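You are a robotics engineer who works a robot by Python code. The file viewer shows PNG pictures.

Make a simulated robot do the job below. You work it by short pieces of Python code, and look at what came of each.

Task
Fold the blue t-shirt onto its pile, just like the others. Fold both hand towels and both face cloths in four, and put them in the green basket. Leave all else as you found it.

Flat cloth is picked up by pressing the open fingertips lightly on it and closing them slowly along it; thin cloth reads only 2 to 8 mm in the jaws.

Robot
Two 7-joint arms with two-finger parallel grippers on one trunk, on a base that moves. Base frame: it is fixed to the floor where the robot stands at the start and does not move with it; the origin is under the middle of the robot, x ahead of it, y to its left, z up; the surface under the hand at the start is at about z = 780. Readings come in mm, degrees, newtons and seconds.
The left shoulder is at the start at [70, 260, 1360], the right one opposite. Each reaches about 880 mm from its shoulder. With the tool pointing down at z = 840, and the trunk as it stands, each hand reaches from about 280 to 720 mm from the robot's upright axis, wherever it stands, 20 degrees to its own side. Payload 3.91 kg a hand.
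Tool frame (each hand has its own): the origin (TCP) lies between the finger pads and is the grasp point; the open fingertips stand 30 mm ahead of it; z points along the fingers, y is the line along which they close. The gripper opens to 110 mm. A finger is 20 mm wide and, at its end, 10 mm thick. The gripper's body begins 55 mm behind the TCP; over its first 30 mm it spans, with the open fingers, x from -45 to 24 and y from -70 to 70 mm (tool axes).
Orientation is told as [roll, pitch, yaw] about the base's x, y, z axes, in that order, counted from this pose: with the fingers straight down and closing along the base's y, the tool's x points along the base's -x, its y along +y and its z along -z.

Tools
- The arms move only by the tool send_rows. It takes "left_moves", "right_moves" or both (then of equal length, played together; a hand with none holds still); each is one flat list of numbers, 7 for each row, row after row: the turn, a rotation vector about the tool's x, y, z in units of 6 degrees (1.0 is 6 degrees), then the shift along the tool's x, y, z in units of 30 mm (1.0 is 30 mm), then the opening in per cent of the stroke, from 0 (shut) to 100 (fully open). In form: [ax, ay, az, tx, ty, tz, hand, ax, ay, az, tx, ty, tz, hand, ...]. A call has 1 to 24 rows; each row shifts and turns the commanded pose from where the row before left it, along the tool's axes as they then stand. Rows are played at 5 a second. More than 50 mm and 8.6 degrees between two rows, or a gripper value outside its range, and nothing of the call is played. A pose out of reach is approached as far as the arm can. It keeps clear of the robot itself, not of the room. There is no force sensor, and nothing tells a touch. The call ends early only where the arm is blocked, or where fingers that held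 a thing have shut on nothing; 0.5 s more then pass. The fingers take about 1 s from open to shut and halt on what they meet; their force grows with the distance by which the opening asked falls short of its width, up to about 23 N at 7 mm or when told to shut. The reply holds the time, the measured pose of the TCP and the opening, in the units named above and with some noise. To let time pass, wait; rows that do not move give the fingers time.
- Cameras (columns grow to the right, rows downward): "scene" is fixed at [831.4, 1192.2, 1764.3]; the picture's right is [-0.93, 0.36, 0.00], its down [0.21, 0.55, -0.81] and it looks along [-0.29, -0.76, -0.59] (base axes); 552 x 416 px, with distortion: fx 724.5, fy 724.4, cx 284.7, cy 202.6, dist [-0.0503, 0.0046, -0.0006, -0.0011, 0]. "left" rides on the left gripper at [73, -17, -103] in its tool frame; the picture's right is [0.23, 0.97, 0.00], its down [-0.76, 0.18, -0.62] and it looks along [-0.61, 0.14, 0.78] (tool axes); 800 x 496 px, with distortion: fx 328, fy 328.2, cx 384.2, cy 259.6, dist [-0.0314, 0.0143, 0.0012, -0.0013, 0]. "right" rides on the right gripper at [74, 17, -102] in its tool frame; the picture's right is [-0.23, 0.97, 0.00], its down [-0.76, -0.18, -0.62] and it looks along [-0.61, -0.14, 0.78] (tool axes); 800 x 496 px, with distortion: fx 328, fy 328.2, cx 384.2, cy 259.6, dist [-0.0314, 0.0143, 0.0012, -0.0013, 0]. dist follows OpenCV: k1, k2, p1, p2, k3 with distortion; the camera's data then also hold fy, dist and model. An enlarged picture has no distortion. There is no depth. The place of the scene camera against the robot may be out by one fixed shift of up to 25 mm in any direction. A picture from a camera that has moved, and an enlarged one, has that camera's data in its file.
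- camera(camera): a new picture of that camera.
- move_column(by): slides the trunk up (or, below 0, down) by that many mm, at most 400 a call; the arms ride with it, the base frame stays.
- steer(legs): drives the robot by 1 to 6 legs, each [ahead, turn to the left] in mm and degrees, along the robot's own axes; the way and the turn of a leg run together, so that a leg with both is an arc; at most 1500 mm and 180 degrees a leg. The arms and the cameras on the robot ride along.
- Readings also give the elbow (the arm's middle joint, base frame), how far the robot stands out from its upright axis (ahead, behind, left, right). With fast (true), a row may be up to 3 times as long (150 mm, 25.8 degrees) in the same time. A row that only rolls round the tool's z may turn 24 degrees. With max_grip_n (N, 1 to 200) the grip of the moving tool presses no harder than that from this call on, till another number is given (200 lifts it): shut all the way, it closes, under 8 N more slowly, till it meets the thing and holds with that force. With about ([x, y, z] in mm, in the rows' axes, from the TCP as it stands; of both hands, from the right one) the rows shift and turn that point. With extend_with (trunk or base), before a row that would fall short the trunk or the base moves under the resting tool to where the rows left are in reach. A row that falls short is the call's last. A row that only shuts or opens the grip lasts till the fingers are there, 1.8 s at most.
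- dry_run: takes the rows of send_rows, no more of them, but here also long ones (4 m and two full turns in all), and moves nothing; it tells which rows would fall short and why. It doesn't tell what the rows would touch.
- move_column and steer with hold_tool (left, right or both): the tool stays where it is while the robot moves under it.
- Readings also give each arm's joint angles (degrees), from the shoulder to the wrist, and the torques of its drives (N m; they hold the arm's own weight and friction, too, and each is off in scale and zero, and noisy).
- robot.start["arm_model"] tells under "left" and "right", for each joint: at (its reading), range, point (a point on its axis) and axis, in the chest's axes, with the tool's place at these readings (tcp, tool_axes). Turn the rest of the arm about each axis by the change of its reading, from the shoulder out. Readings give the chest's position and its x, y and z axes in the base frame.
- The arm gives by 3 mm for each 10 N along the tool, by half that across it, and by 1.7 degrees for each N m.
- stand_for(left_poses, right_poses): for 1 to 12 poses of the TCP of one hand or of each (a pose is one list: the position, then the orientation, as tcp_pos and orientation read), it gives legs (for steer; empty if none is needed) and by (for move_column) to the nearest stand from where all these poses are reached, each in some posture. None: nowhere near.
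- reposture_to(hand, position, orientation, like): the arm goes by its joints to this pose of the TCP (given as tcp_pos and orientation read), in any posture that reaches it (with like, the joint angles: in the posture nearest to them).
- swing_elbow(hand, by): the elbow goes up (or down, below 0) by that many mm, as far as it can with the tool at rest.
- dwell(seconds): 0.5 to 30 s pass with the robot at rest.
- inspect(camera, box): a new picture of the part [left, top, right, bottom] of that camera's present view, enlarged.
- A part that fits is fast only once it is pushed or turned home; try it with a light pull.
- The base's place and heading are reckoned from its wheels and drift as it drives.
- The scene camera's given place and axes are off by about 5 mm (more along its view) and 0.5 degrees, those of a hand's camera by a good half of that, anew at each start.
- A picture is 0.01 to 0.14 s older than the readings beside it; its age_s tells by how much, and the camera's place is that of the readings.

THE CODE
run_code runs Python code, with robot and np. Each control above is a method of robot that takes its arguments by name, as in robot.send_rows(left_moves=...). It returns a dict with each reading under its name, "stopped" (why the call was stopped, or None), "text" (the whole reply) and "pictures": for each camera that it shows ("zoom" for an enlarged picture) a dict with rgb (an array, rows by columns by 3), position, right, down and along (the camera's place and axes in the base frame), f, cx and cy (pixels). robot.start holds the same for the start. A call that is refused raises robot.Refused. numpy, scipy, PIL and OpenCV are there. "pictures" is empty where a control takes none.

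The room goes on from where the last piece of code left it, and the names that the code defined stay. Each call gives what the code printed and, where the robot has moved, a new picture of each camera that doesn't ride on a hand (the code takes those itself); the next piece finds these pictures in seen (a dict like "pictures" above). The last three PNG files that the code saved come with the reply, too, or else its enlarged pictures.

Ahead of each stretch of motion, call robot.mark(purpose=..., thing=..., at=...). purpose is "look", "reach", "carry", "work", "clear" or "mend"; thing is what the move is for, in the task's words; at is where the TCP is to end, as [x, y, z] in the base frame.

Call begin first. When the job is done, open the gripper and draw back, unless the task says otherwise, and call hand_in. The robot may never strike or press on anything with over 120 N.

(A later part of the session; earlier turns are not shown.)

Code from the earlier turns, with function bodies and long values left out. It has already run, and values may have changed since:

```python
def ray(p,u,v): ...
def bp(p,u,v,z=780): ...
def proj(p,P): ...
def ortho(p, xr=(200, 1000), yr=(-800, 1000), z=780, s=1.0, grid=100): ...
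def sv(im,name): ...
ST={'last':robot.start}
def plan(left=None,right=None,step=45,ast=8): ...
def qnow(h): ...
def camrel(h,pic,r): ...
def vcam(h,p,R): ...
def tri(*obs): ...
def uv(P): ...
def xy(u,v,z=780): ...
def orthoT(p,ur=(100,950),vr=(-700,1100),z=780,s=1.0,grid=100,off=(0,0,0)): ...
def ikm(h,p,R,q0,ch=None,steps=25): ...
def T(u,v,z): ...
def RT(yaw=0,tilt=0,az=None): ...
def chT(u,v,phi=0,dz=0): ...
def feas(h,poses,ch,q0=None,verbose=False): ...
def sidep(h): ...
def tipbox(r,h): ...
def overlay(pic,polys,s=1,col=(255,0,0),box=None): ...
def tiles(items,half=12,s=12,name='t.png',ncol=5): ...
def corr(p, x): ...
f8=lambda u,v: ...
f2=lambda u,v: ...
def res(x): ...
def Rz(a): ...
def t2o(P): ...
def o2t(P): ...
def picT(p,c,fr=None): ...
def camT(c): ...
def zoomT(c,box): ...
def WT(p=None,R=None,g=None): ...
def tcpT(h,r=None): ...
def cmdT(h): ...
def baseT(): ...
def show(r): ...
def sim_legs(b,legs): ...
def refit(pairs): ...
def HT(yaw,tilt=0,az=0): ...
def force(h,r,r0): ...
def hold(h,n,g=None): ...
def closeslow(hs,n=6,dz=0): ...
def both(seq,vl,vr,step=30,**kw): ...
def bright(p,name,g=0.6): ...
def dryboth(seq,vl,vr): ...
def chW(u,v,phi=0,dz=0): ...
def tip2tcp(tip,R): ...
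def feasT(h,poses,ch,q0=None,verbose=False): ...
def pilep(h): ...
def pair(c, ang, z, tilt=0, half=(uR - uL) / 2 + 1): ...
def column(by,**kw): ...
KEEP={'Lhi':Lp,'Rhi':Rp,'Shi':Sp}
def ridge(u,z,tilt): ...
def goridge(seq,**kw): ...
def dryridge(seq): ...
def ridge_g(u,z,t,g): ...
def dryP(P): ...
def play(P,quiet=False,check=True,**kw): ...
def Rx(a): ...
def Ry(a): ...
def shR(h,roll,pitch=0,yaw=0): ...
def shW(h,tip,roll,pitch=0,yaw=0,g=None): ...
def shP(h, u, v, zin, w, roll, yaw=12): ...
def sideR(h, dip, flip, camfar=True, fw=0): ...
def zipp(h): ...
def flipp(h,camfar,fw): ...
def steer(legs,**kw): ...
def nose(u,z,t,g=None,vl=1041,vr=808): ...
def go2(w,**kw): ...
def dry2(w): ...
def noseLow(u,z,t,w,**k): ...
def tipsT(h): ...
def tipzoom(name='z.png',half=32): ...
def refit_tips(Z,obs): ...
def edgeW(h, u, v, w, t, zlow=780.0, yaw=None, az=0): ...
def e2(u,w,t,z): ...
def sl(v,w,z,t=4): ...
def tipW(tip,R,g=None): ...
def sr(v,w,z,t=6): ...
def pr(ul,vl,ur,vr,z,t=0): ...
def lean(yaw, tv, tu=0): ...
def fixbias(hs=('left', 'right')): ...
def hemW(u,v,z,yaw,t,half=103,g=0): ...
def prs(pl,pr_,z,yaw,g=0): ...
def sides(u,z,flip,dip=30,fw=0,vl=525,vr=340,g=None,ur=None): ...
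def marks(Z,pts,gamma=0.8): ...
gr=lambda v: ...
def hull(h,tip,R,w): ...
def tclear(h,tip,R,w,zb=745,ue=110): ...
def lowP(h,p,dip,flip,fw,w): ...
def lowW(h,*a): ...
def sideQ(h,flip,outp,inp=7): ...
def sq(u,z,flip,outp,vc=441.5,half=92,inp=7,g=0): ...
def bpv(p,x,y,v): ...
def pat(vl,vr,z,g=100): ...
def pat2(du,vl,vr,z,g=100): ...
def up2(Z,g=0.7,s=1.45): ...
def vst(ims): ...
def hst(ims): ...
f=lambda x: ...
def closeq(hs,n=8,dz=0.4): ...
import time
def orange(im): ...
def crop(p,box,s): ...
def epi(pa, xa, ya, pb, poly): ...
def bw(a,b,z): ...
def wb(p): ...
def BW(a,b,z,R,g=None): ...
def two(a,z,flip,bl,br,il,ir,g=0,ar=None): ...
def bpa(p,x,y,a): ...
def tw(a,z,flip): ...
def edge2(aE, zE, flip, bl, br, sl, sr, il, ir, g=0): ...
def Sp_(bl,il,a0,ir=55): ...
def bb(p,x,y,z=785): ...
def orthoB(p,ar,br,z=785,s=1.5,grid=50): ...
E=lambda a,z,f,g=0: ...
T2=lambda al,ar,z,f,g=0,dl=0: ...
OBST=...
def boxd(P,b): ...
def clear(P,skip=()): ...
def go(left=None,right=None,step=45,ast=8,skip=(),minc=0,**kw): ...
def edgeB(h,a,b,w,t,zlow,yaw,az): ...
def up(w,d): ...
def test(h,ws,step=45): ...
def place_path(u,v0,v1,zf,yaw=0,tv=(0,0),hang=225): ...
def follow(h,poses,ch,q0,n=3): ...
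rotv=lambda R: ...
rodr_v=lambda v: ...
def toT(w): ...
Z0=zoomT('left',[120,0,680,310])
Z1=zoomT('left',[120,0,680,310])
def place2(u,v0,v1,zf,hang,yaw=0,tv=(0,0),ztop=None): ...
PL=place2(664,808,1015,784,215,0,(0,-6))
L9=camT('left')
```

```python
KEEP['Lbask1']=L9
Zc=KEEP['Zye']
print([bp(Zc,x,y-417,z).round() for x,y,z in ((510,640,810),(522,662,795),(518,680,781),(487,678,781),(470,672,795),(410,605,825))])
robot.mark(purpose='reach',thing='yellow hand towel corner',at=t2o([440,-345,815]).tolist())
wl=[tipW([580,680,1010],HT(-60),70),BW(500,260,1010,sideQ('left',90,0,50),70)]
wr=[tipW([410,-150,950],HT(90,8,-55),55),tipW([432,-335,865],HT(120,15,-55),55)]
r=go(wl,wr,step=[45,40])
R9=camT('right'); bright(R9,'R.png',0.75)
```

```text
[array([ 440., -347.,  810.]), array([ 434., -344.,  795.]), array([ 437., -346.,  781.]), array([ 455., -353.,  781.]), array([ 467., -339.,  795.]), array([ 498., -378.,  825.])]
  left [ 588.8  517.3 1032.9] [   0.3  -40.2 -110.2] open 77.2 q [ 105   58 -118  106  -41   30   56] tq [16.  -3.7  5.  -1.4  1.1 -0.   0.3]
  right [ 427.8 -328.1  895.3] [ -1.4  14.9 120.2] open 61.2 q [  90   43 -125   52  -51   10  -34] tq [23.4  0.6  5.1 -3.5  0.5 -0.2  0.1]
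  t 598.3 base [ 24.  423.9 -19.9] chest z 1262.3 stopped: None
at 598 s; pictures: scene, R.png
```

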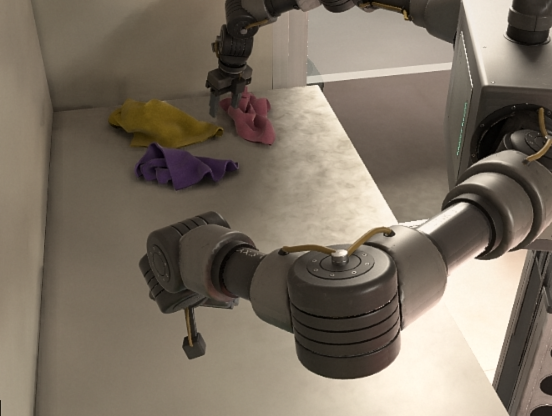

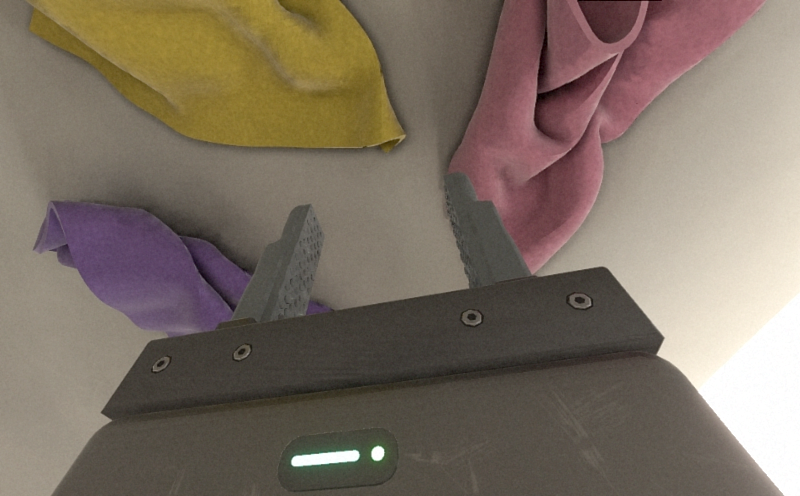

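```python
KEEP['Rye']=R9
Zr=zoomT('right',[310,50,470,180]); Zs=zoomT('scene',[180,100,250,152])
sv(hst([up2(Zr,0.7,1),up2(Zs,0.7,1.2)]),'z.png')
sv(ortho(R9,(330,560),(-460,-260),795,3,25),'o.png')
Sp=camT('scene'); print([np.round(proj(Zs,P)*1.2).tolist() for P in tipsT('right')])
```

```text
[[[512.0, 88.0], [466.0, 47.0], [494.0, 36.0], [540.0, 77.0]], [[339.0, 159.0], [294.0, 117.0], [265.0, 129.0], [311.0, 171.0]]]
at 598 s; pictures: z.png, o.png
```

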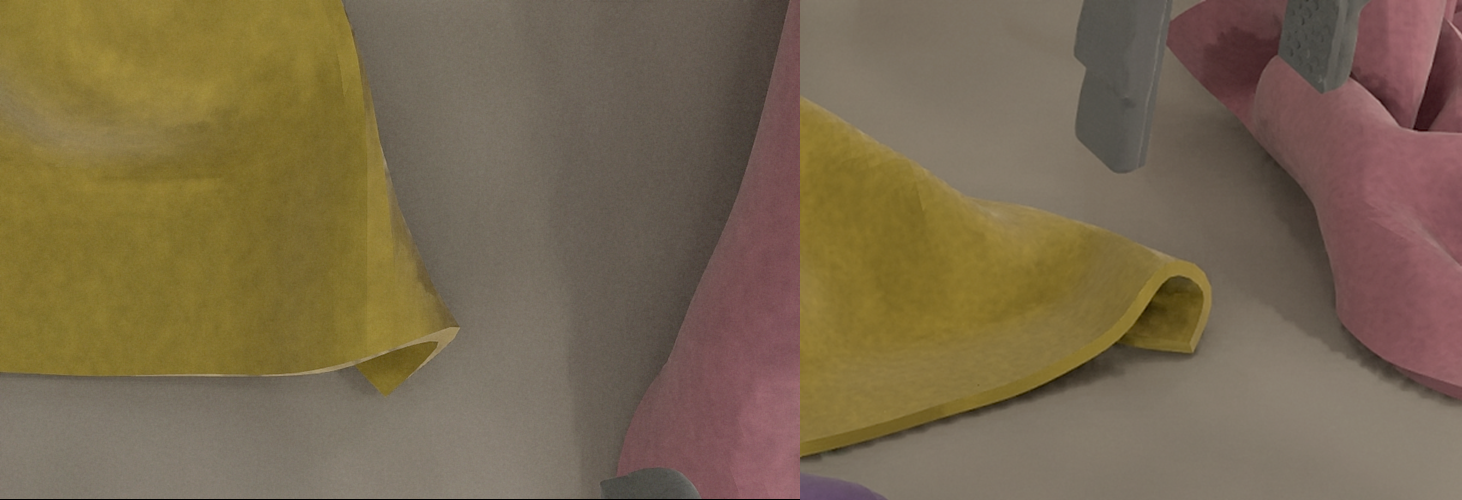

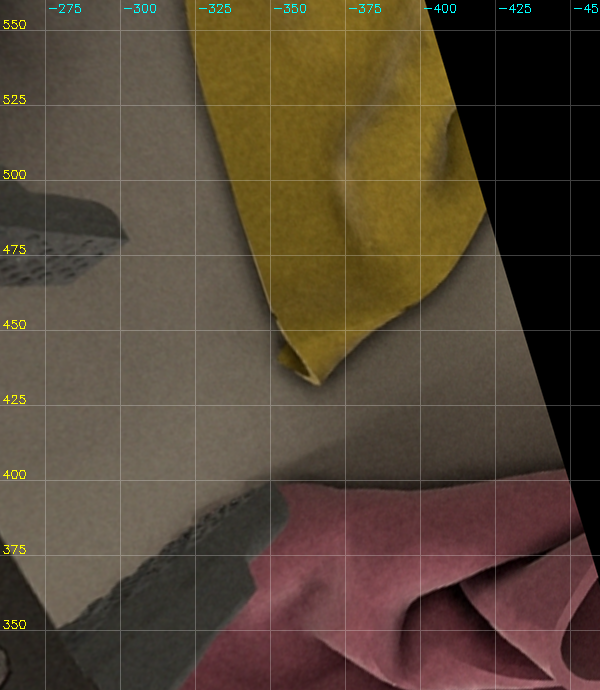

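```python
print(tri((Zr,386,394),(Zs,393/1.2,350/1.2)),tri((Zr,458,328),(Zs,405/1.2,280/1.2)))
Ry_=HT(131,14,-49)
r=go(right=[tipW([449,-367,830],Ry_,48),tipW([452,-371,786.5],Ry_,48)],step=[22,14])
Z0=zoomT('right',[250,70,530,290])
r=closeq(('right',),7,0.4)
Z1=zoomT('right',[250,70,530,290]); sv(hst([up2(Z0,0.7,1),up2(Z1,0.7,1)]),'z.png')
```

```text
(array([ 438.8, -350.5,  779.2]), [1.5, 1.5]) (array([ 431.1, -366.3,  792.1]), [0.4, 0.4])
Traceback (most recent call last):
  File "code212", line 4, in <module>
    r=go(right=[tipW([449,-367,830],Ry_,48),tipW([452,-371,786.5],Ry_,48)],step=[22,14])
  File "code193", line 20, in go
    return play(P,**kw)
  File "code55", line 11, in play
    if not ok: raise RuntimeError('not played: '+t)
               ^^^^^^^^^^^^^^^^^^^^^^^^^^^^^^^^^^^^
RuntimeError: not played: right hand would fall short: row 6, 7 (row 6: joint 3 at its end (1 is at the shoulder); short by 11.0 mm and 0.0 degrees; the last pose is in reach with the trunk moved by -50.0 mm; with extend_with the robot looks for a place from which the rows are in reach)
at 598 s; pictures: scene
```

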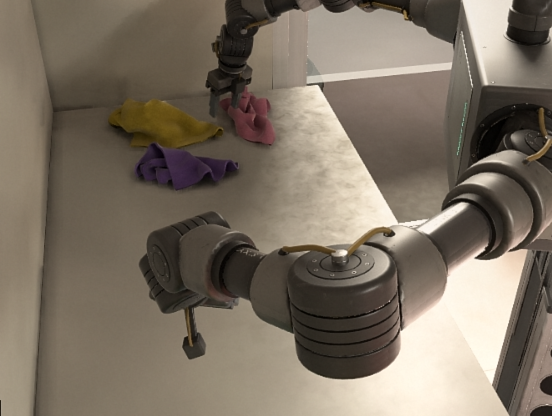

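```python
Ry_=HT(131,23,-49)
r=go(right=[tipW([447,-364,825],Ry_,48),tipW([452,-371,787.5],Ry_,48)],step=[22,14])
Z0=zoomT('right',[250,70,530,290])
r=closeq(('right',),7,0.4)
Z1=zoomT('right',[250,70,530,290]); sv(hst([up2(Z0,0.7,1),up2(Z1,0.7,1)]),'z.png')
```

```text
left [ 588.9  516.8 1032.8] [   0.2  -40.2 -110.1] open 77.2 q [ 105   58 -118  106  -41   30   56] tq [15.7 -4.5  5.  -2.1  1.1  0.1  0.2]
  right [ 444.9 -361.5  816.2] [  0.1  22.9 131.2] open 52.4 q [  76   37 -125   33  -35   12  -46] tq [22.   2.2  3.2 -4.2  0.8  0.1  0.1]
  t 599.9 base [ 24.  423.9 -19.9] chest z 1262.3 stopped: None
  left [ 588.9  516.8 1032.8] [   0.2  -40.2 -110.1] open 77.2 q [ 105   58 -118  106  -41   30   56] tq [16.3 -4.3  5.  -1.8  1.1  0.1  0.2]
  right [ 444.5 -361.7  816.3] [  0.   23.  131.2] open 7.1 q [  76   37 -124   33  -35   12  -46] tq [22.7  3.2  3.1 -4.1  0.8 -0.1 -0. ]
  t 607.9 base [ 24.  423.9 -19.9] chest z 1262.3 stopped: None
at 608 s; pictures: scene, z.png
```

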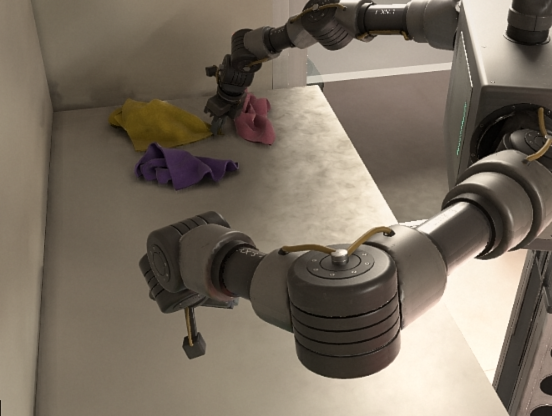

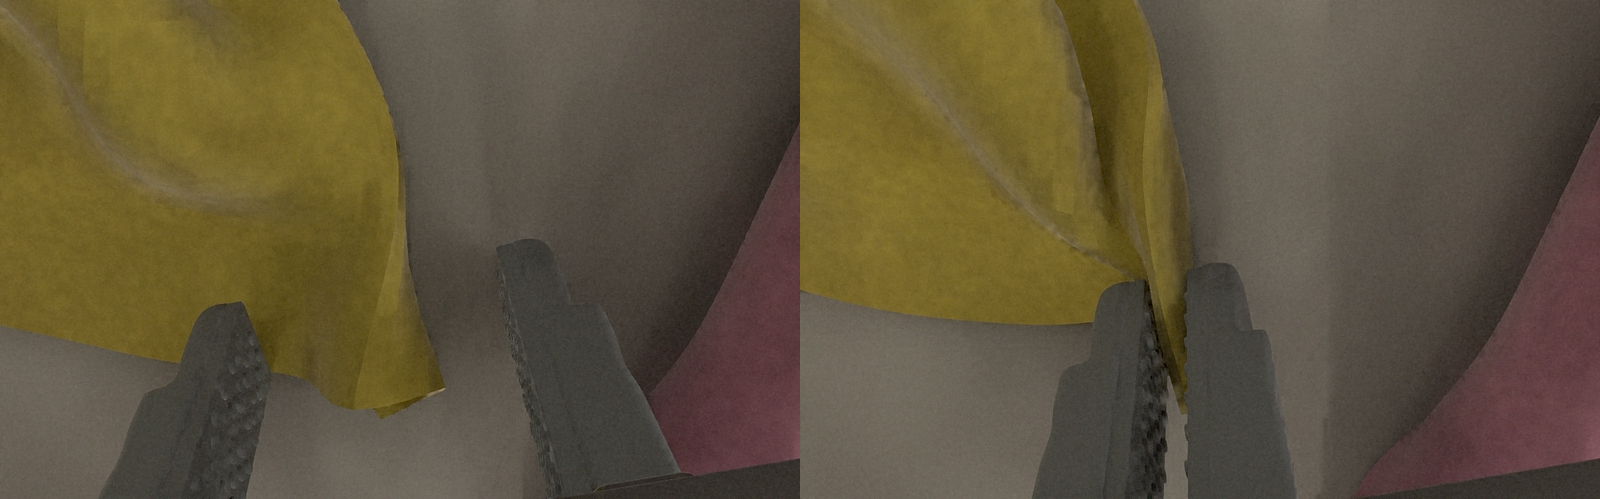

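```python
robot.mark(purpose='carry',thing='yellow hand towel: lift to open it out',at=t2o(bw(500,-120,1410)).tolist())
r=go(right=[tipW([455,-368,830],HT(131,20,-49),0),tipW([450,-340,1100],HT(140,20,-55))],step=[18,38],quiet=True); print(r['right_opening'])
column(70)
r=go([BW(490,240,1060,sideQ('left',90,0,35),75),BW(480,200,1000,sideQ('left',90,0,15),75)],[tipW([420,-190,1340],HT(175,15,-55)),BW(500,-120,1385,HT(265))],step=[36,30])
r=robot.dwell(seconds=2.0); ST['last']=r
L9=camT('left'); bright(L9,'L.png',0.85); R9=camT('right'); bright(R9,'R.png',0.8); Sp=camT('scene')
```

```text
7.1
  left [ 552.7  477.  1008.3] [  -0.5  -74.8 -109.4] open 83.3 q [  71   58 -110   94   -2   46   52] tq [15.6  5.9  4.5  0.8  1.3  0.2  0.3]
  right [ 453.2  141.1 1416.2] [  -0.1    0.2 -114.9] open 6.5 q [ 150    4 -130   83  -68   64 -106] tq [17.9  3.6  4.  -6.5  0.1  0.1  0. ]
  t 617.7 base [ 24.  423.9 -19.9] chest z 1331.3 stopped: None
at 623 s; pictures: scene, L.png, R.png
```

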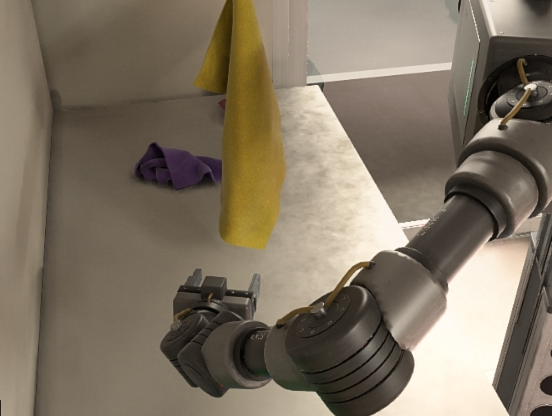

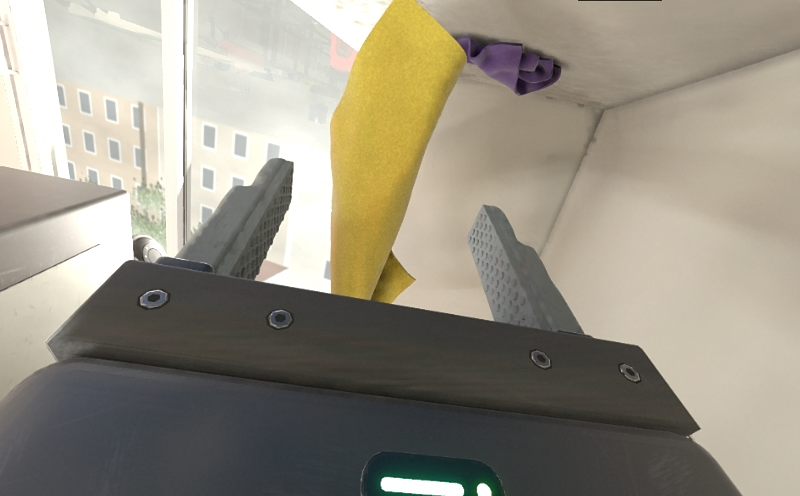

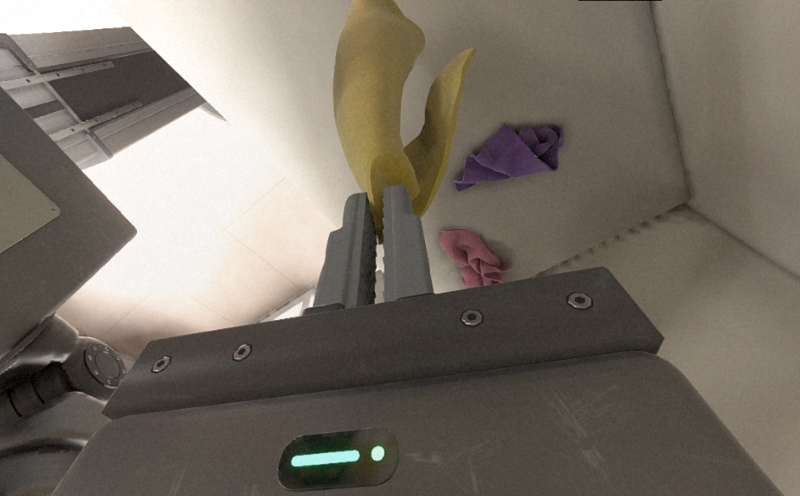

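```python
Zs=zoomT('scene',[160,0,360,260]); Zl=zoomT('left',[280,0,560,300]); Zr=zoomT('right',[290,0,520,240])
sv(hst([up2(Zs,0.7,1.2),up2(Zl,0.9,1)]),'z.png'); bright(Zr,'ZR.png',0.6)
print('short',tri((Sp,193,87),(L9,416,280),(R9,473,48)))
print('long?',tri((L9,467,62),(R9,425,45)),tri((L9,467,62),(Sp,219,232)))
```

```text
short (array([ 544.5,  126.3, 1176.7]), [1.5, 3.3, 3.5])
long? (array([523.8, 112.3, 874.9]), [0.6, 0.6]) (array([527.8, 195.9, 891. ]), [4.7, 4.7])
at 627 s; pictures: z.png, ZR.png
```

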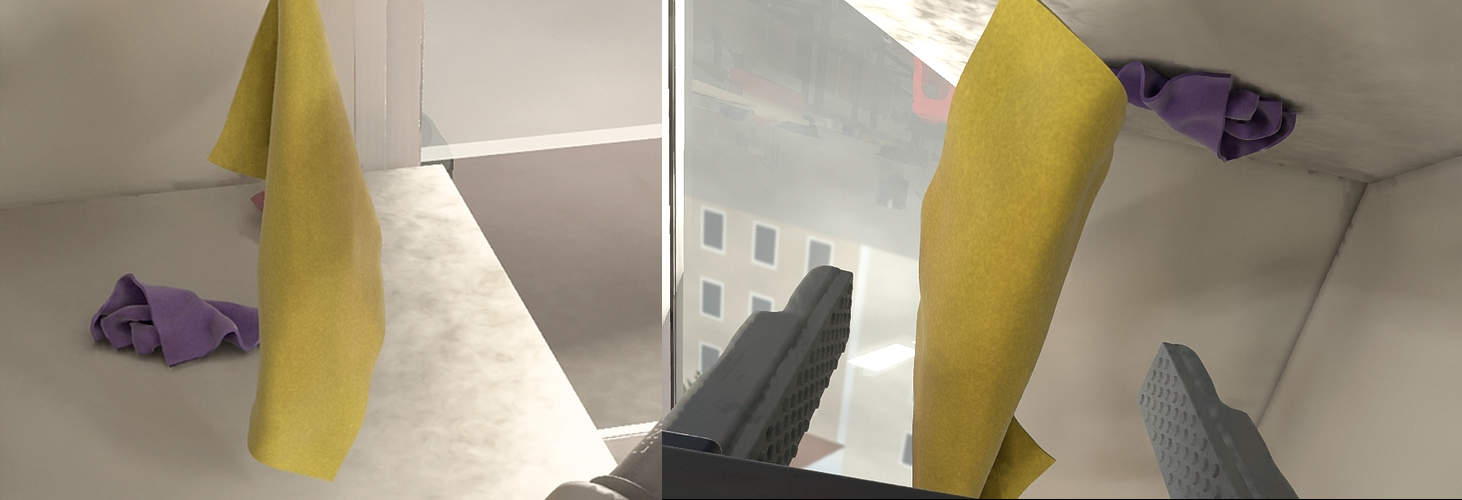

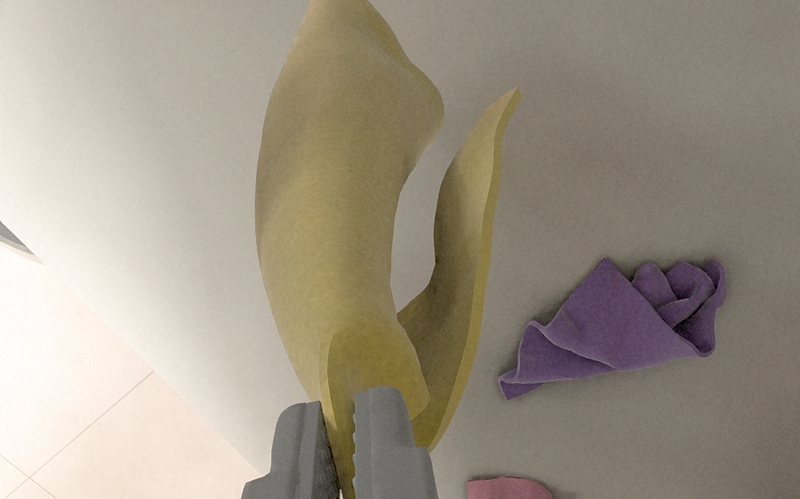

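```python
robot.mark(purpose='reach',thing='yellow hand towel: free corner',at=t2o(bw(500,0,1170)).tolist())
def sideU(h,inp,rz=0):   # tool pointing inward, camera on top
    return Rz(rz)@sideQ(h,90,0,inp)@Rz(180)
# roll the left hand the way that lowers joint 7
Rm=sideQ('left',90,0,0)
wl=[BW(490,190,1080,Rm@Rz(-90),75),BW(510,130,1150,Rz(-10)@sideQ('left',90,0,-10)@Rz(-179),75)]
print(test('left',wl)); wl2=[BW(490,190,1080,Rm@Rz(90),75),BW(510,130,1150,Rz(-10)@sideQ('left',90,0,-10)@Rz(179),75)]; print(test('left',wl2))
print(test('right',[BW(460,-100,1385,HT(315))]), [l for l in ST['last']['text'].split('\n') if 'allow' in l])
```

```text
left hand would fall short: row 21, 22, 23, 24 (row 21: joint 5, 7 at its end (1 is at the shoulder); short by 8.0 mm and 8.0 degr
ok
ok []
at 629 s; pictures: scene
```

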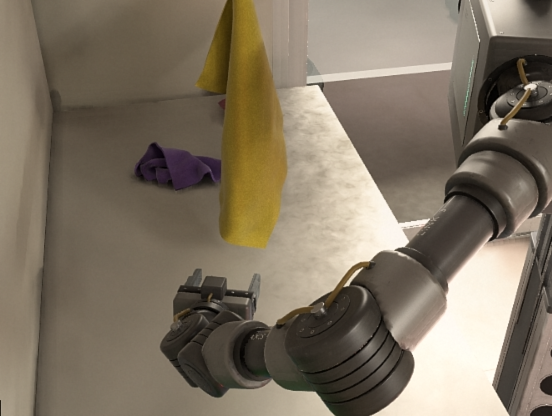

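```python
r=go(wl2,[BW(480,-110,1385,HT(290)),BW(460,-100,1385,HT(315))],step=30,ast=8.4)
r=robot.dwell(seconds=2.0); ST['last']=r
L9=camT('left'); R9=camT('right'); Sp=camT('scene')
sv(hst([crop(L9,(250,0,570,300),2),crop(Sp,(170,0,320,150),4)]),'z.png'); bright(R9,'R.png',0.7)
```

```text
left [ 561.8  398.8 1146.1] [ 174.    79.8 -125.9] open 83.3 q [  77   45 -120   87   47   58  -86] tq [17.8  3.8  4.4 -0.   1.7 -0.3  0.3]
  right [ 423.5  174.  1416.1] [ -0.2  -0.1 -65.1] open 6.5 q [ 154    5 -126   92  -62   63 -144] tq [15.6  3.1  3.9 -7.2  0.2  0.2  0.1]
  t 637.1 base [ 24.  423.9 -19.9] chest z 1331.4 stopped: None
at 641 s; pictures: scene, z.png, R.png
```

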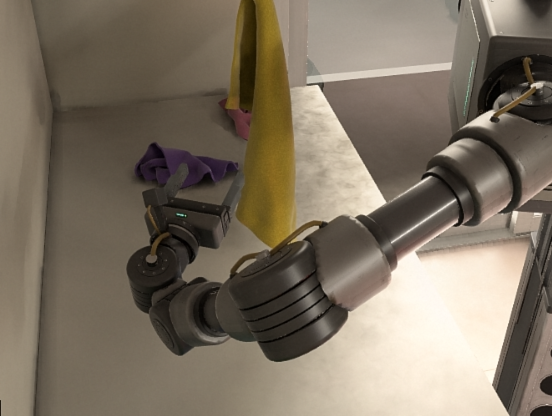

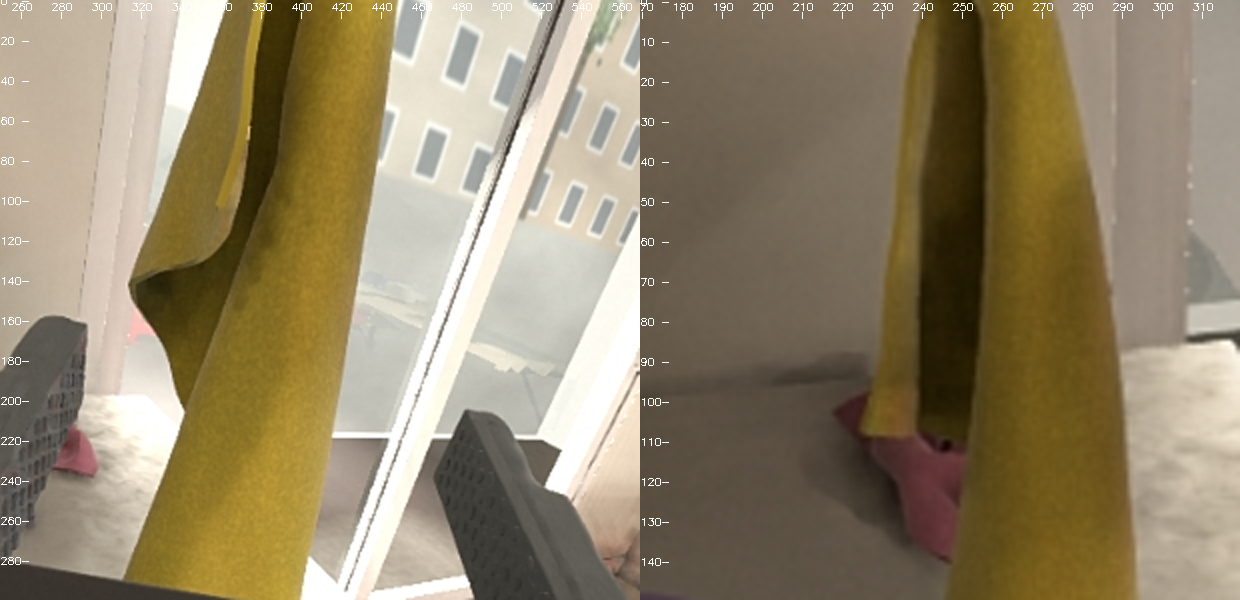

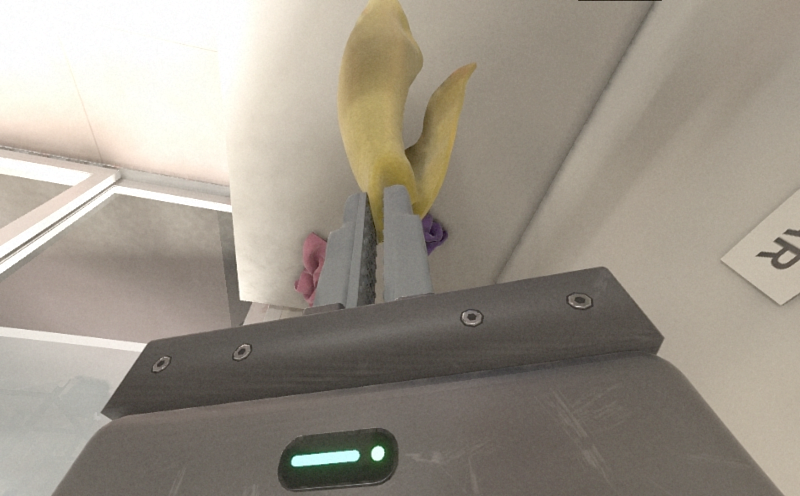

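```python
c,e=tri((Sp,225.5,107.5),(L9,359,103),(R9,476,66));print(c,e)
print('long edge',epi(Sp,237.5,108.5,L9,[(359,103),(367,100),(364,118),(350,130),(317,140)]))
print('short edge',epi(Sp,232,70,L9,[(359,103),(371,60),(377,0)]),epi(Sp,229,90,L9,[(359,103),(371,60),(377,0)]))
print('L cam',L9['position'],'az',np.degrees(np.arctan2(*(c-L9['position'])[1::-1])))
for p in ((388,90),(375,120)): 
    o,d=ray(L9,*p);print([(o+d*t).round() for t in (200,240,280)])
```

```text
[ 498.1  224.8 1180.2] [2.5, 8.4, 6.4]
long edge (array([ 480.,  222., 1174.]), 0.0, array([365., 110.]))
short edge (array([ 485.,  217., 1245.]), 0.2, array([376.,  10.])) (array([ 495.,  240., 1220.]), 0.0, array([372.,  45.]))
L cam [ 633.4  486.4 1196.1] az -117.33892574865507
[array([ 525.,  319., 1195.]), array([ 503.,  285., 1194.]), array([ 481.,  251., 1194.])]
[array([ 528.,  318., 1178.]), array([ 507.,  284., 1175.]), array([ 486.,  250., 1171.])]
at 641 s; pictures: none, as the robot has not moved
```

```python
r=robot.dwell(seconds=1.5); ST['last']=r
def snap(cams=('left','scene','right')):
    time.sleep(3.0);return [camT(c) for c in cams]
L9,Sp,R9=snap()
sv(hst([crop(L9,(280,0,480,200),3),crop(Sp,(190,30,290,150),5),crop(R9,(400,20,520,170),4)]),'z.png')
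```

```text
at 643 s; pictures: scene, z.png
```

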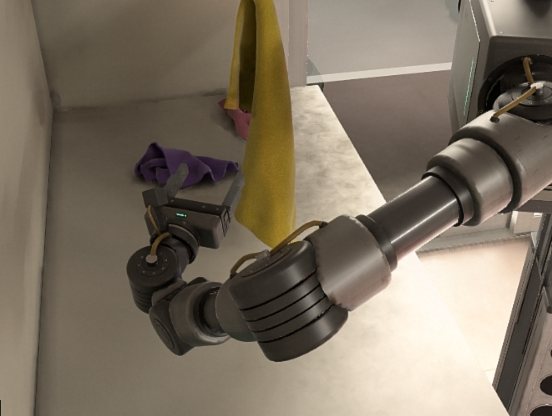

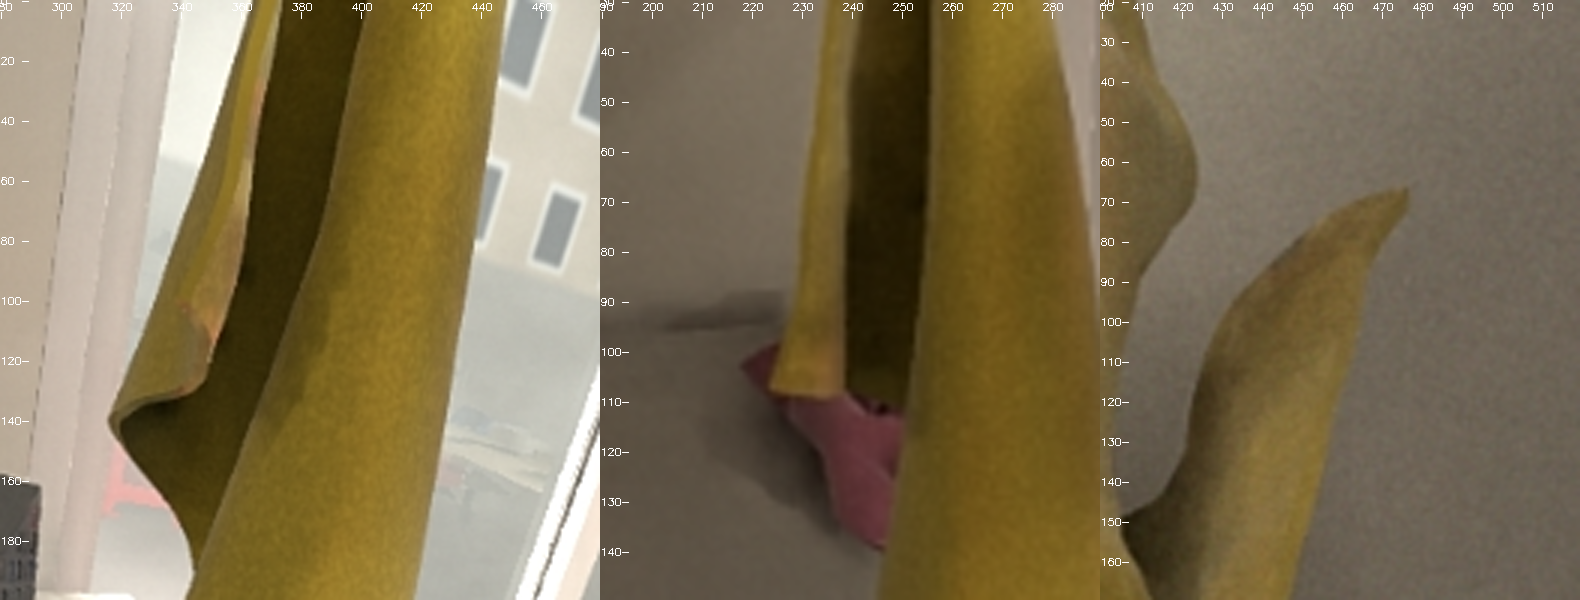

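```python
c,e=tri((Sp,224,107.5),(L9,340,103),(R9,476,67));print(c,e)
print('long edge',tri((Sp,237.5,108.5),(L9,349,117),(R9,432,95)),tri((Sp,237.5,108.5),(L9,349,117)))
print('short edge',tri((L9,357,50),(R9,462,105)),epi(L9,357,50,R9,[(476,67),(465,90),(455,135),(447,170)]),epi(L9,368,5,R9,[(476,67),(465,90),(455,135),(447,170)]))
```

```text
[ 503.4  219.5 1176.3] [1.3, 1.3, 1.3]
long edge (array([ 474.7,  186.4, 1158.8]), [4.0, 3.2, 1.6]) (array([ 477.5,  195.6, 1161.5]), [2.6, 2.6])
short edge (array([ 488.4,  195.2, 1218. ]), [4.0, 4.0]) (array([ 492.,  211., 1216.]), 0.0, array([469.,  82.])) (array([ 484.,  199., 1249.]), 0.0, array([462., 105.]))
at 643 s; pictures: none, as the robot has not moved
```

```python
RLg=Rz(-38)@sideQ('left',90,0,-20)@Rz(179);ax=RLg[:,2];print(ax)
n=np.array([0.79,-0.62,0]);tip=np.array([477,191,1191.])
wl=[tipW(tip+6*n-70*ax,RLg,40),tipW(tip+6*n,RLg,38)]
r=go(wl,step=[35,18])
L9,Sp=camT('left'),camT('scene')
sv(hst([crop(L9,(280,80,520,310),2.5),crop(Sp,(180,50,290,165),5)]),'z.png')
```

```text
[-0.6 -0.7  0.3]
  left [ 498.4  210.4 1181.7] [ 177.4   70.3 -130.8] open 41.5 q [  72   20 -108   78   45   51  -83] tq [20.9  0.6  4.8  0.6  1.7 -0.3  0.3]
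  right [ 423.1  174.  1416.3] [ -0.2  -0.1 -65.2] open 6.5 q [ 154    5 -126   92  -62   63 -144] tq [15.4  3.4  3.7 -7.   0.2  0.2 -0. ]
  t 645.3 base [ 24.  423.9 -19.9] chest z 1331.4 stopped: None
at 646 s; pictures: scene, z.png
```

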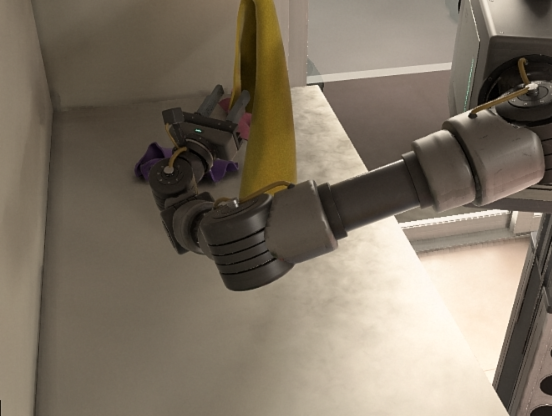

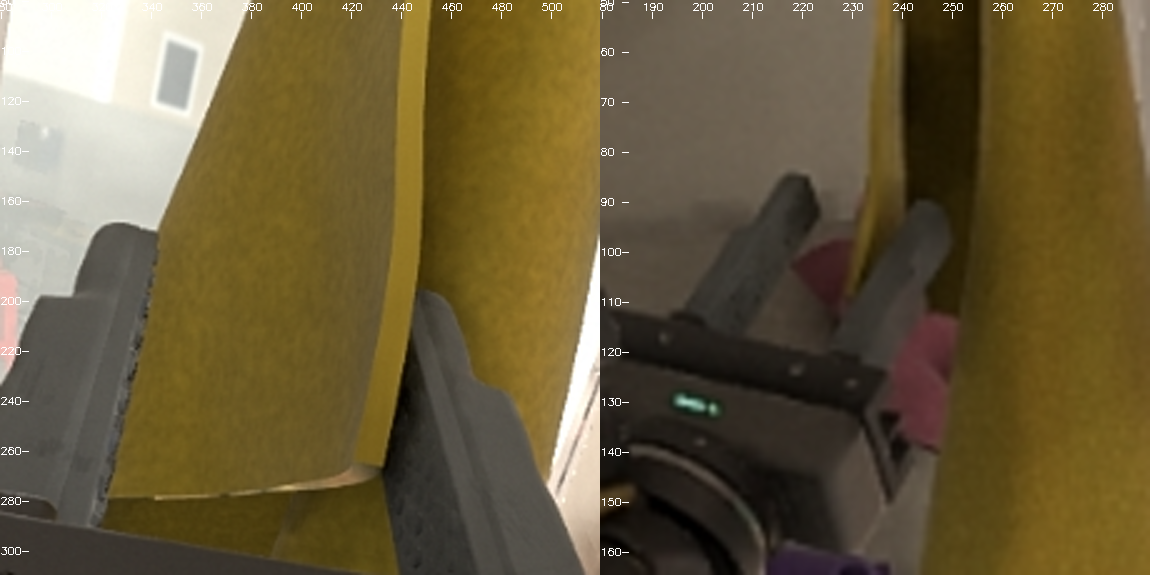

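```python
r=go([tipW(tip-2*n+3*ax,RLg,14),tipW(tip-4*n+4*ax,RLg,0)],step=[3,1.2],quiet=True)
r=play({'left':hold('left',1,0)})
Z1=zoomT('left',[290,100,500,310]); bright(Z1,'ZL.png',0.7)
```

```text
left [ 488.3  213.8 1182.9] [ 177.5   70.  -130.6] open 3.4 q [  73   20 -111   80   47   49  -83] tq [20.3 -0.   5.   0.1  1.7 -0.3  0.2]
  right [ 423.4  173.8 1416.2] [ -0.2  -0.1 -65.2] open 6.5 q [ 154    5 -126   92  -62   63 -144] tq [15.   3.5  3.8 -6.8  0.2  0.2 -0.1]
  t 648.3 base [ 24.  423.9 -19.9] chest z 1331.2 stopped: None
at 648 s; pictures: scene, ZL.png
```

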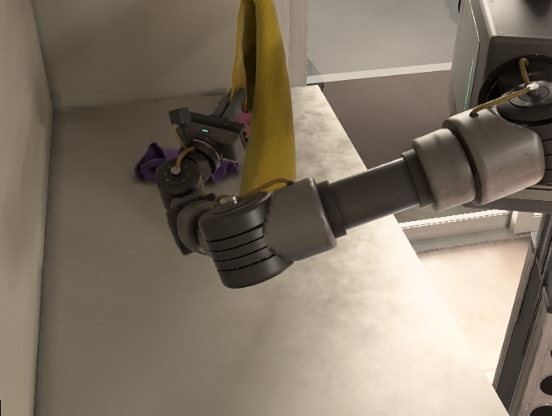

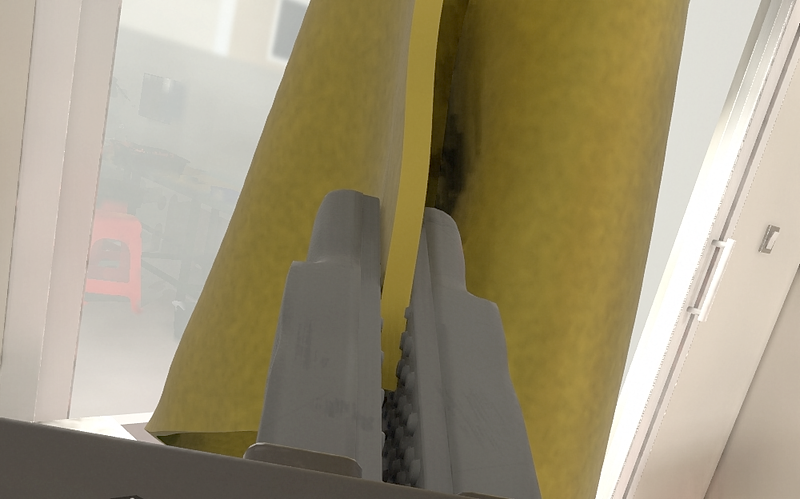

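```python
robot.mark(purpose='work',thing='yellow hand towel: let it hang open',at=t2o(bw(490,110,1420)).tolist())
Lq=lambda inp,rz=0: Rz(rz)@sideQ('left',90,0,inp)@Rz(179)
w=[(BW(500,20,1300,Lq(15,-8),0),BW(465,-125,1330,HT(305),0)),(BW(495,70,1385,Lq(45,0),0),BW(470,-110,1265,HT(295),0)),(BW(495,72,1388,Lq(48,0),0),BW(470,-112,1262,HT(292),45))]
w2=[(BW(492,95,1390,Lq(80,25),0),BW(470,-240,1260,HT(235),60)),(BW(490,110,1390,HT(-165),0),BW(475,-280,1130,HT(150),70)),(BW(490,110,1390,HT(-90),0),BW(480,-240,1010,sideQ('right',90,0,35),75))]
P=plan([a for a,b in w+w2],[b for a,b in w+w2],60,8.4); print(len(P['left']),dryP(P))
```

```text
38 (True, 'every row is in reach')
at 648 s; pictures: scene
```

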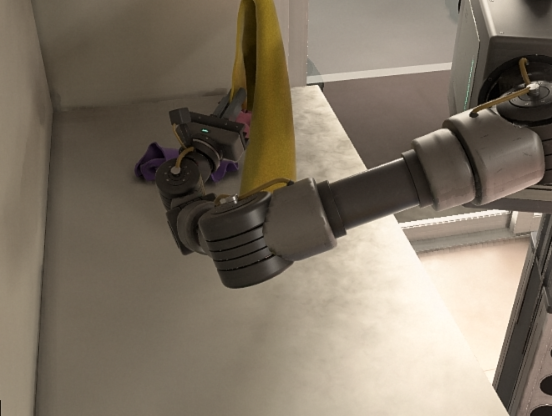

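```python
r=go2(w,step=[32,28,1.5],ast=8.4,quiet=True)
r=go2(w2,step=[32,35,35],ast=8.4)
r=robot.dwell(seconds=2.0); ST['last']=r
L9,Sp,R9=snap()
bright(L9,'L.png',0.75); bright(R9,'R.png',0.75)
```

```text
left [ 521.8  361.4 1420.8] [   0.     0.  -109.9] open 3.4 q [ 150    4 -126   84  -72   62   69] tq [15.1  5.4  1.4 -7.3 -0.1 -0.2  0.2]
  right [ 384.9   11.8 1029. ] [  0.4 -54.9  69.5] open 81.6 q [  84   61 -111  102  -27   33   49] tq [16.9  0.8  8.3 -0.1  1.3  0.6 -0.1]
  t 660.6 base [ 24.  423.9 -19.9] chest z 1331.6 stopped: None
at 668 s; pictures: scene, L.png, R.png
```

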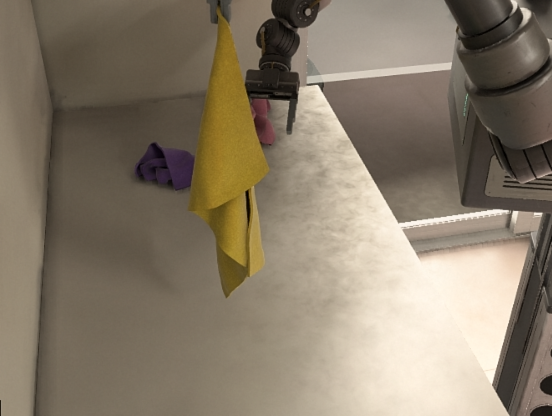

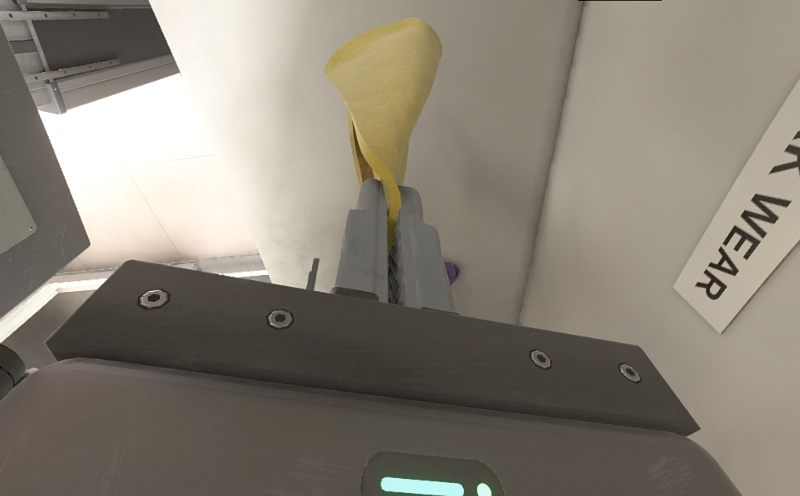

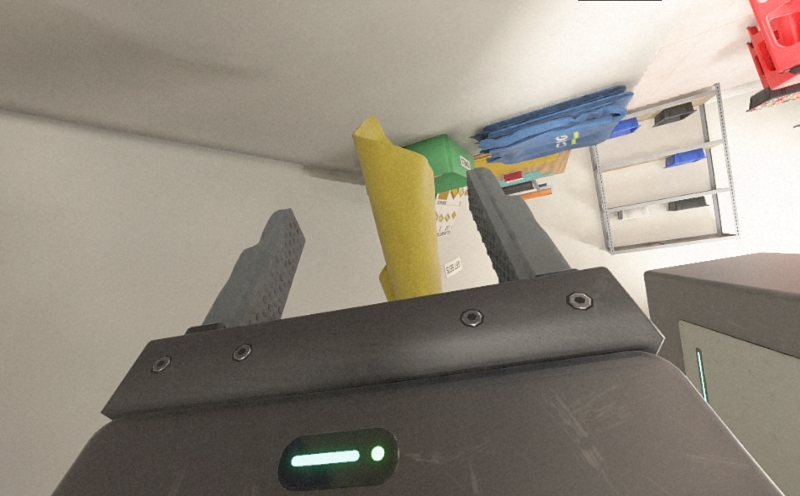

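```python
Zs=zoomT('scene',[170,150,300,310]); Zr=zoomT('right',[320,90,480,300]); Zl=zoomT('left',[290,0,480,250])
sv(hst([up2(Zs,0.6,1.3),up2(Zr,0.7,1.1),up2(Zl,0.7,1.1)]),'z.png')
```

```text
at 672 s; pictures: none, as the robot has not moved
```

```python
print(Zs['rgb'].shape,Zr['rgb'].shape,Zl['rgb'].shape)
sv(hst([up2(Zs,0.6,1.3),up2(Zr,0.7,1.1)]),'z1.png'); sv(up2(Zl,0.7,1.1),'z2.png')
```

```text
(417, 552, 3) (499, 800, 3) (499, 800, 3)
at 672 s; pictures: z1.png, z2.png
```

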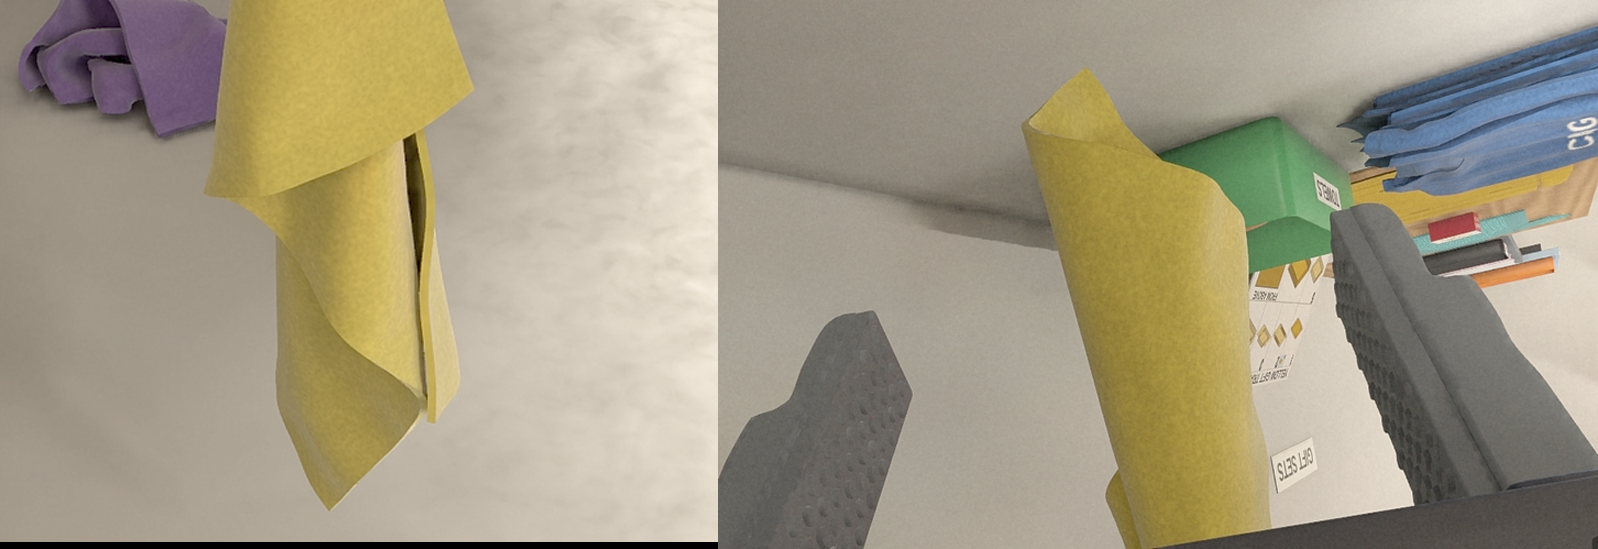

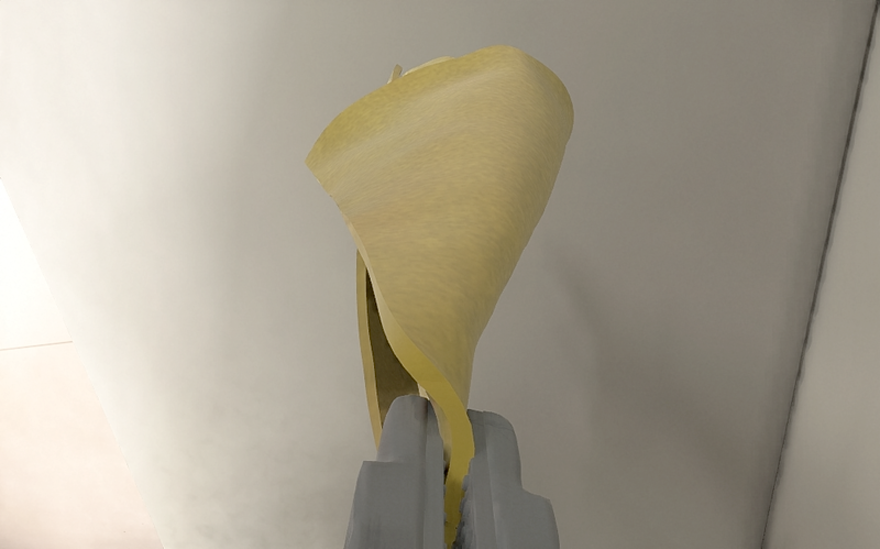

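```python
qLs=[90,20,-115,95,-62,5,80];qRs=[90,20,-115,95,-62,5,80]
def layout(th,ac,bc,sd,fd,cz,il=55,ir=55,sep=85):
    e2=np.array([np.cos(np.radians(th)),np.sin(np.radians(th)),0]);e1=np.array([-e2[1],e2[0],0]);c=np.array([ac,bc,0.]);Z=np.array([0,0,1.])
    ch=chW(0,0,0,cz-1360);res=[]
    for h,s,inp,q0 in (('left',1,il,qLs),('right',-1,ir,qRs)):
        ps=[]
        for x,z,f in ((-122*sd,1265,90),(130*sd,1000,90),(-95*sd,805,90-15*sd)):
            R=Rz(th)@sideQ(h,f,0,inp);ps.append((tip2tcp(c+x*e2+s*128*e1+z*Z,R),R))
        res+=follow(h,ps,ch,q0,2)[0]
    for h,s,q0 in (('left',1,qLs),('right',-1,qRs)):
        sg=s*np.sign(th);ps=[]
        yaw=th+(180 if sg>0 else 0); yaw=(yaw-360 if h=='left' and yaw>20 else yaw); 
        for y,z in ((125*fd,784),(0,910),(-105*fd,810)):
            R=HT(yaw);ps.append((tip2tcp(c+sg*sep*e2+y*e1+z*Z,R),R))
        q=list(q0);q[6]=80+(yaw+90 if h=='left' else 90-yaw)
        res+=follow(h,ps,ch,q,2)[0]
    return res
for th in (45,-45):
  for ac,bc in ((500,0),(520,20*np.sign(th)),(480,-15*np.sign(th))):
    for sd in (1,-1):
        print(th,ac,bc,sd,layout(th,ac,bc,sd,1,1290))
```

```text
45 500 0 1 [-27, -10, 10, 14, -42, -34, 25, 23, -12, 14, 21, 24]
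45 500 0 -1 [18, -26, 11, -154, 9, -309, 25, 23, -12, 14, 21, 24]
45 520 20 1 [-13, 0, 13, 12, -295, 9, 26, 23, -37, 12, 18, 24]
45 520 20 -1 [23, -20, 14, -176, 7, -321, 26, 23, -37, 12, 18, 24]
45 480 -15 1 [-39, -21, 8, 16, -43, 15, 25, 23, -7, 15, 20, 25]
45 480 -15 -1 [14, -34, 9, -27, 11, -330, 25, 23, -7, 15, 20, 25]
-45 500 0 1 [14, -92, 16, -27, -10, 10, 26, 24, 16, -30, 11, 24]
-45 500 0 -1 [-145, 9, -279, 18, -26, 11, 26, 24, 16, -30, 11, 24]
-45 520 -20 1 [12, -444, 9, -13, 0, 13, 26, 24, 14, -542, 10, 24]
-45 520 -20 -1 [-163, 6, -389, 23, -19, 14, 26, 24, 14, -542, 10, 24]
-45 480 15 1 [16, -90, -36, -39, -21, 8, 26, 24, 17, -25, 12, 24]
-45 480 15 -1 [-139, -72, -230, 14, -34, 9, 26, 24, 17, -25, 12, 24]
at 672 s; pictures: none, as the robot has not moved
```

```python
robot.mark(purpose='reach',thing='yellow hand towel: second corner',at=t2o(bw(440,-60,950)).tolist())
wl=[BW(550,70,1390,HT(0),0)];wr=[BW(420,-120,975,Rz(-45)@sideQ('right',90,0,15),60)]
print(test('left',wl),test('right',wr))
r=go(wl,wr,step=20,ast=6)
r=robot.dwell(seconds=2.0); ST['last']=r
L9,Sp,R9=snap()
bright(R9,'R.png',0.7); sv(crop(Sp,(130,120,300,320),3),'z.png')
```

```text
ok ok
  left [ 564.2  302.8 1420.8] [ -0.    0.1 -20.1] open 3.4 q [ 145  -10 -141   62  -70   75  148] tq [17.1  9.6  0.  -7.4 -0.2 -0.3  0.2]
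  right [351.5 156.2 984.6] [  0.3 -75.   24.6] open 65.6 q [  38   53 -105  128   40  -21   33] tq [10.1  6.1  5.3  5.1  1.2  0.9 -0.1]
  t 676.2 base [ 24.  423.9 -19.9] chest z 1331.9 stopped: None
at 680 s; pictures: scene, R.png, z.png
```

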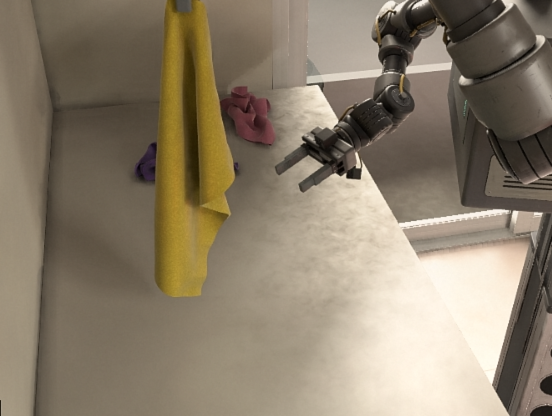

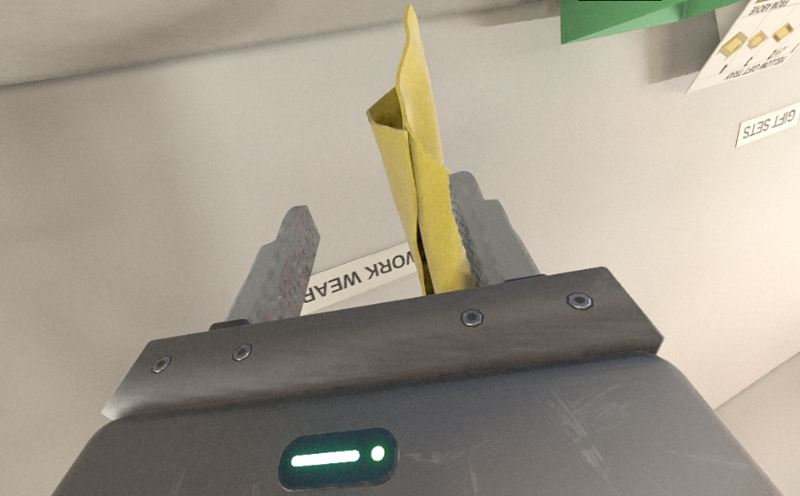

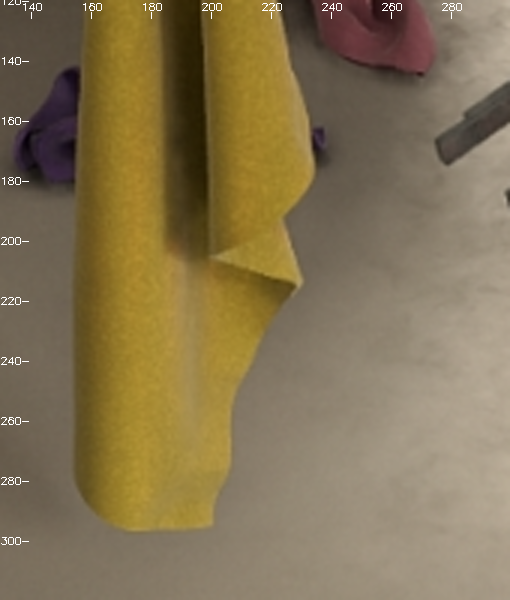

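```python
Zr=zoomT('right',[330,60,490,220]); bright(Zr,'ZR.png',0.7)
Zl=zoomT('left',[280,0,500,220]); bright(Zl,'ZL.png',0.7)
```

```text
at 680 s; pictures: ZR.png, ZL.png
```

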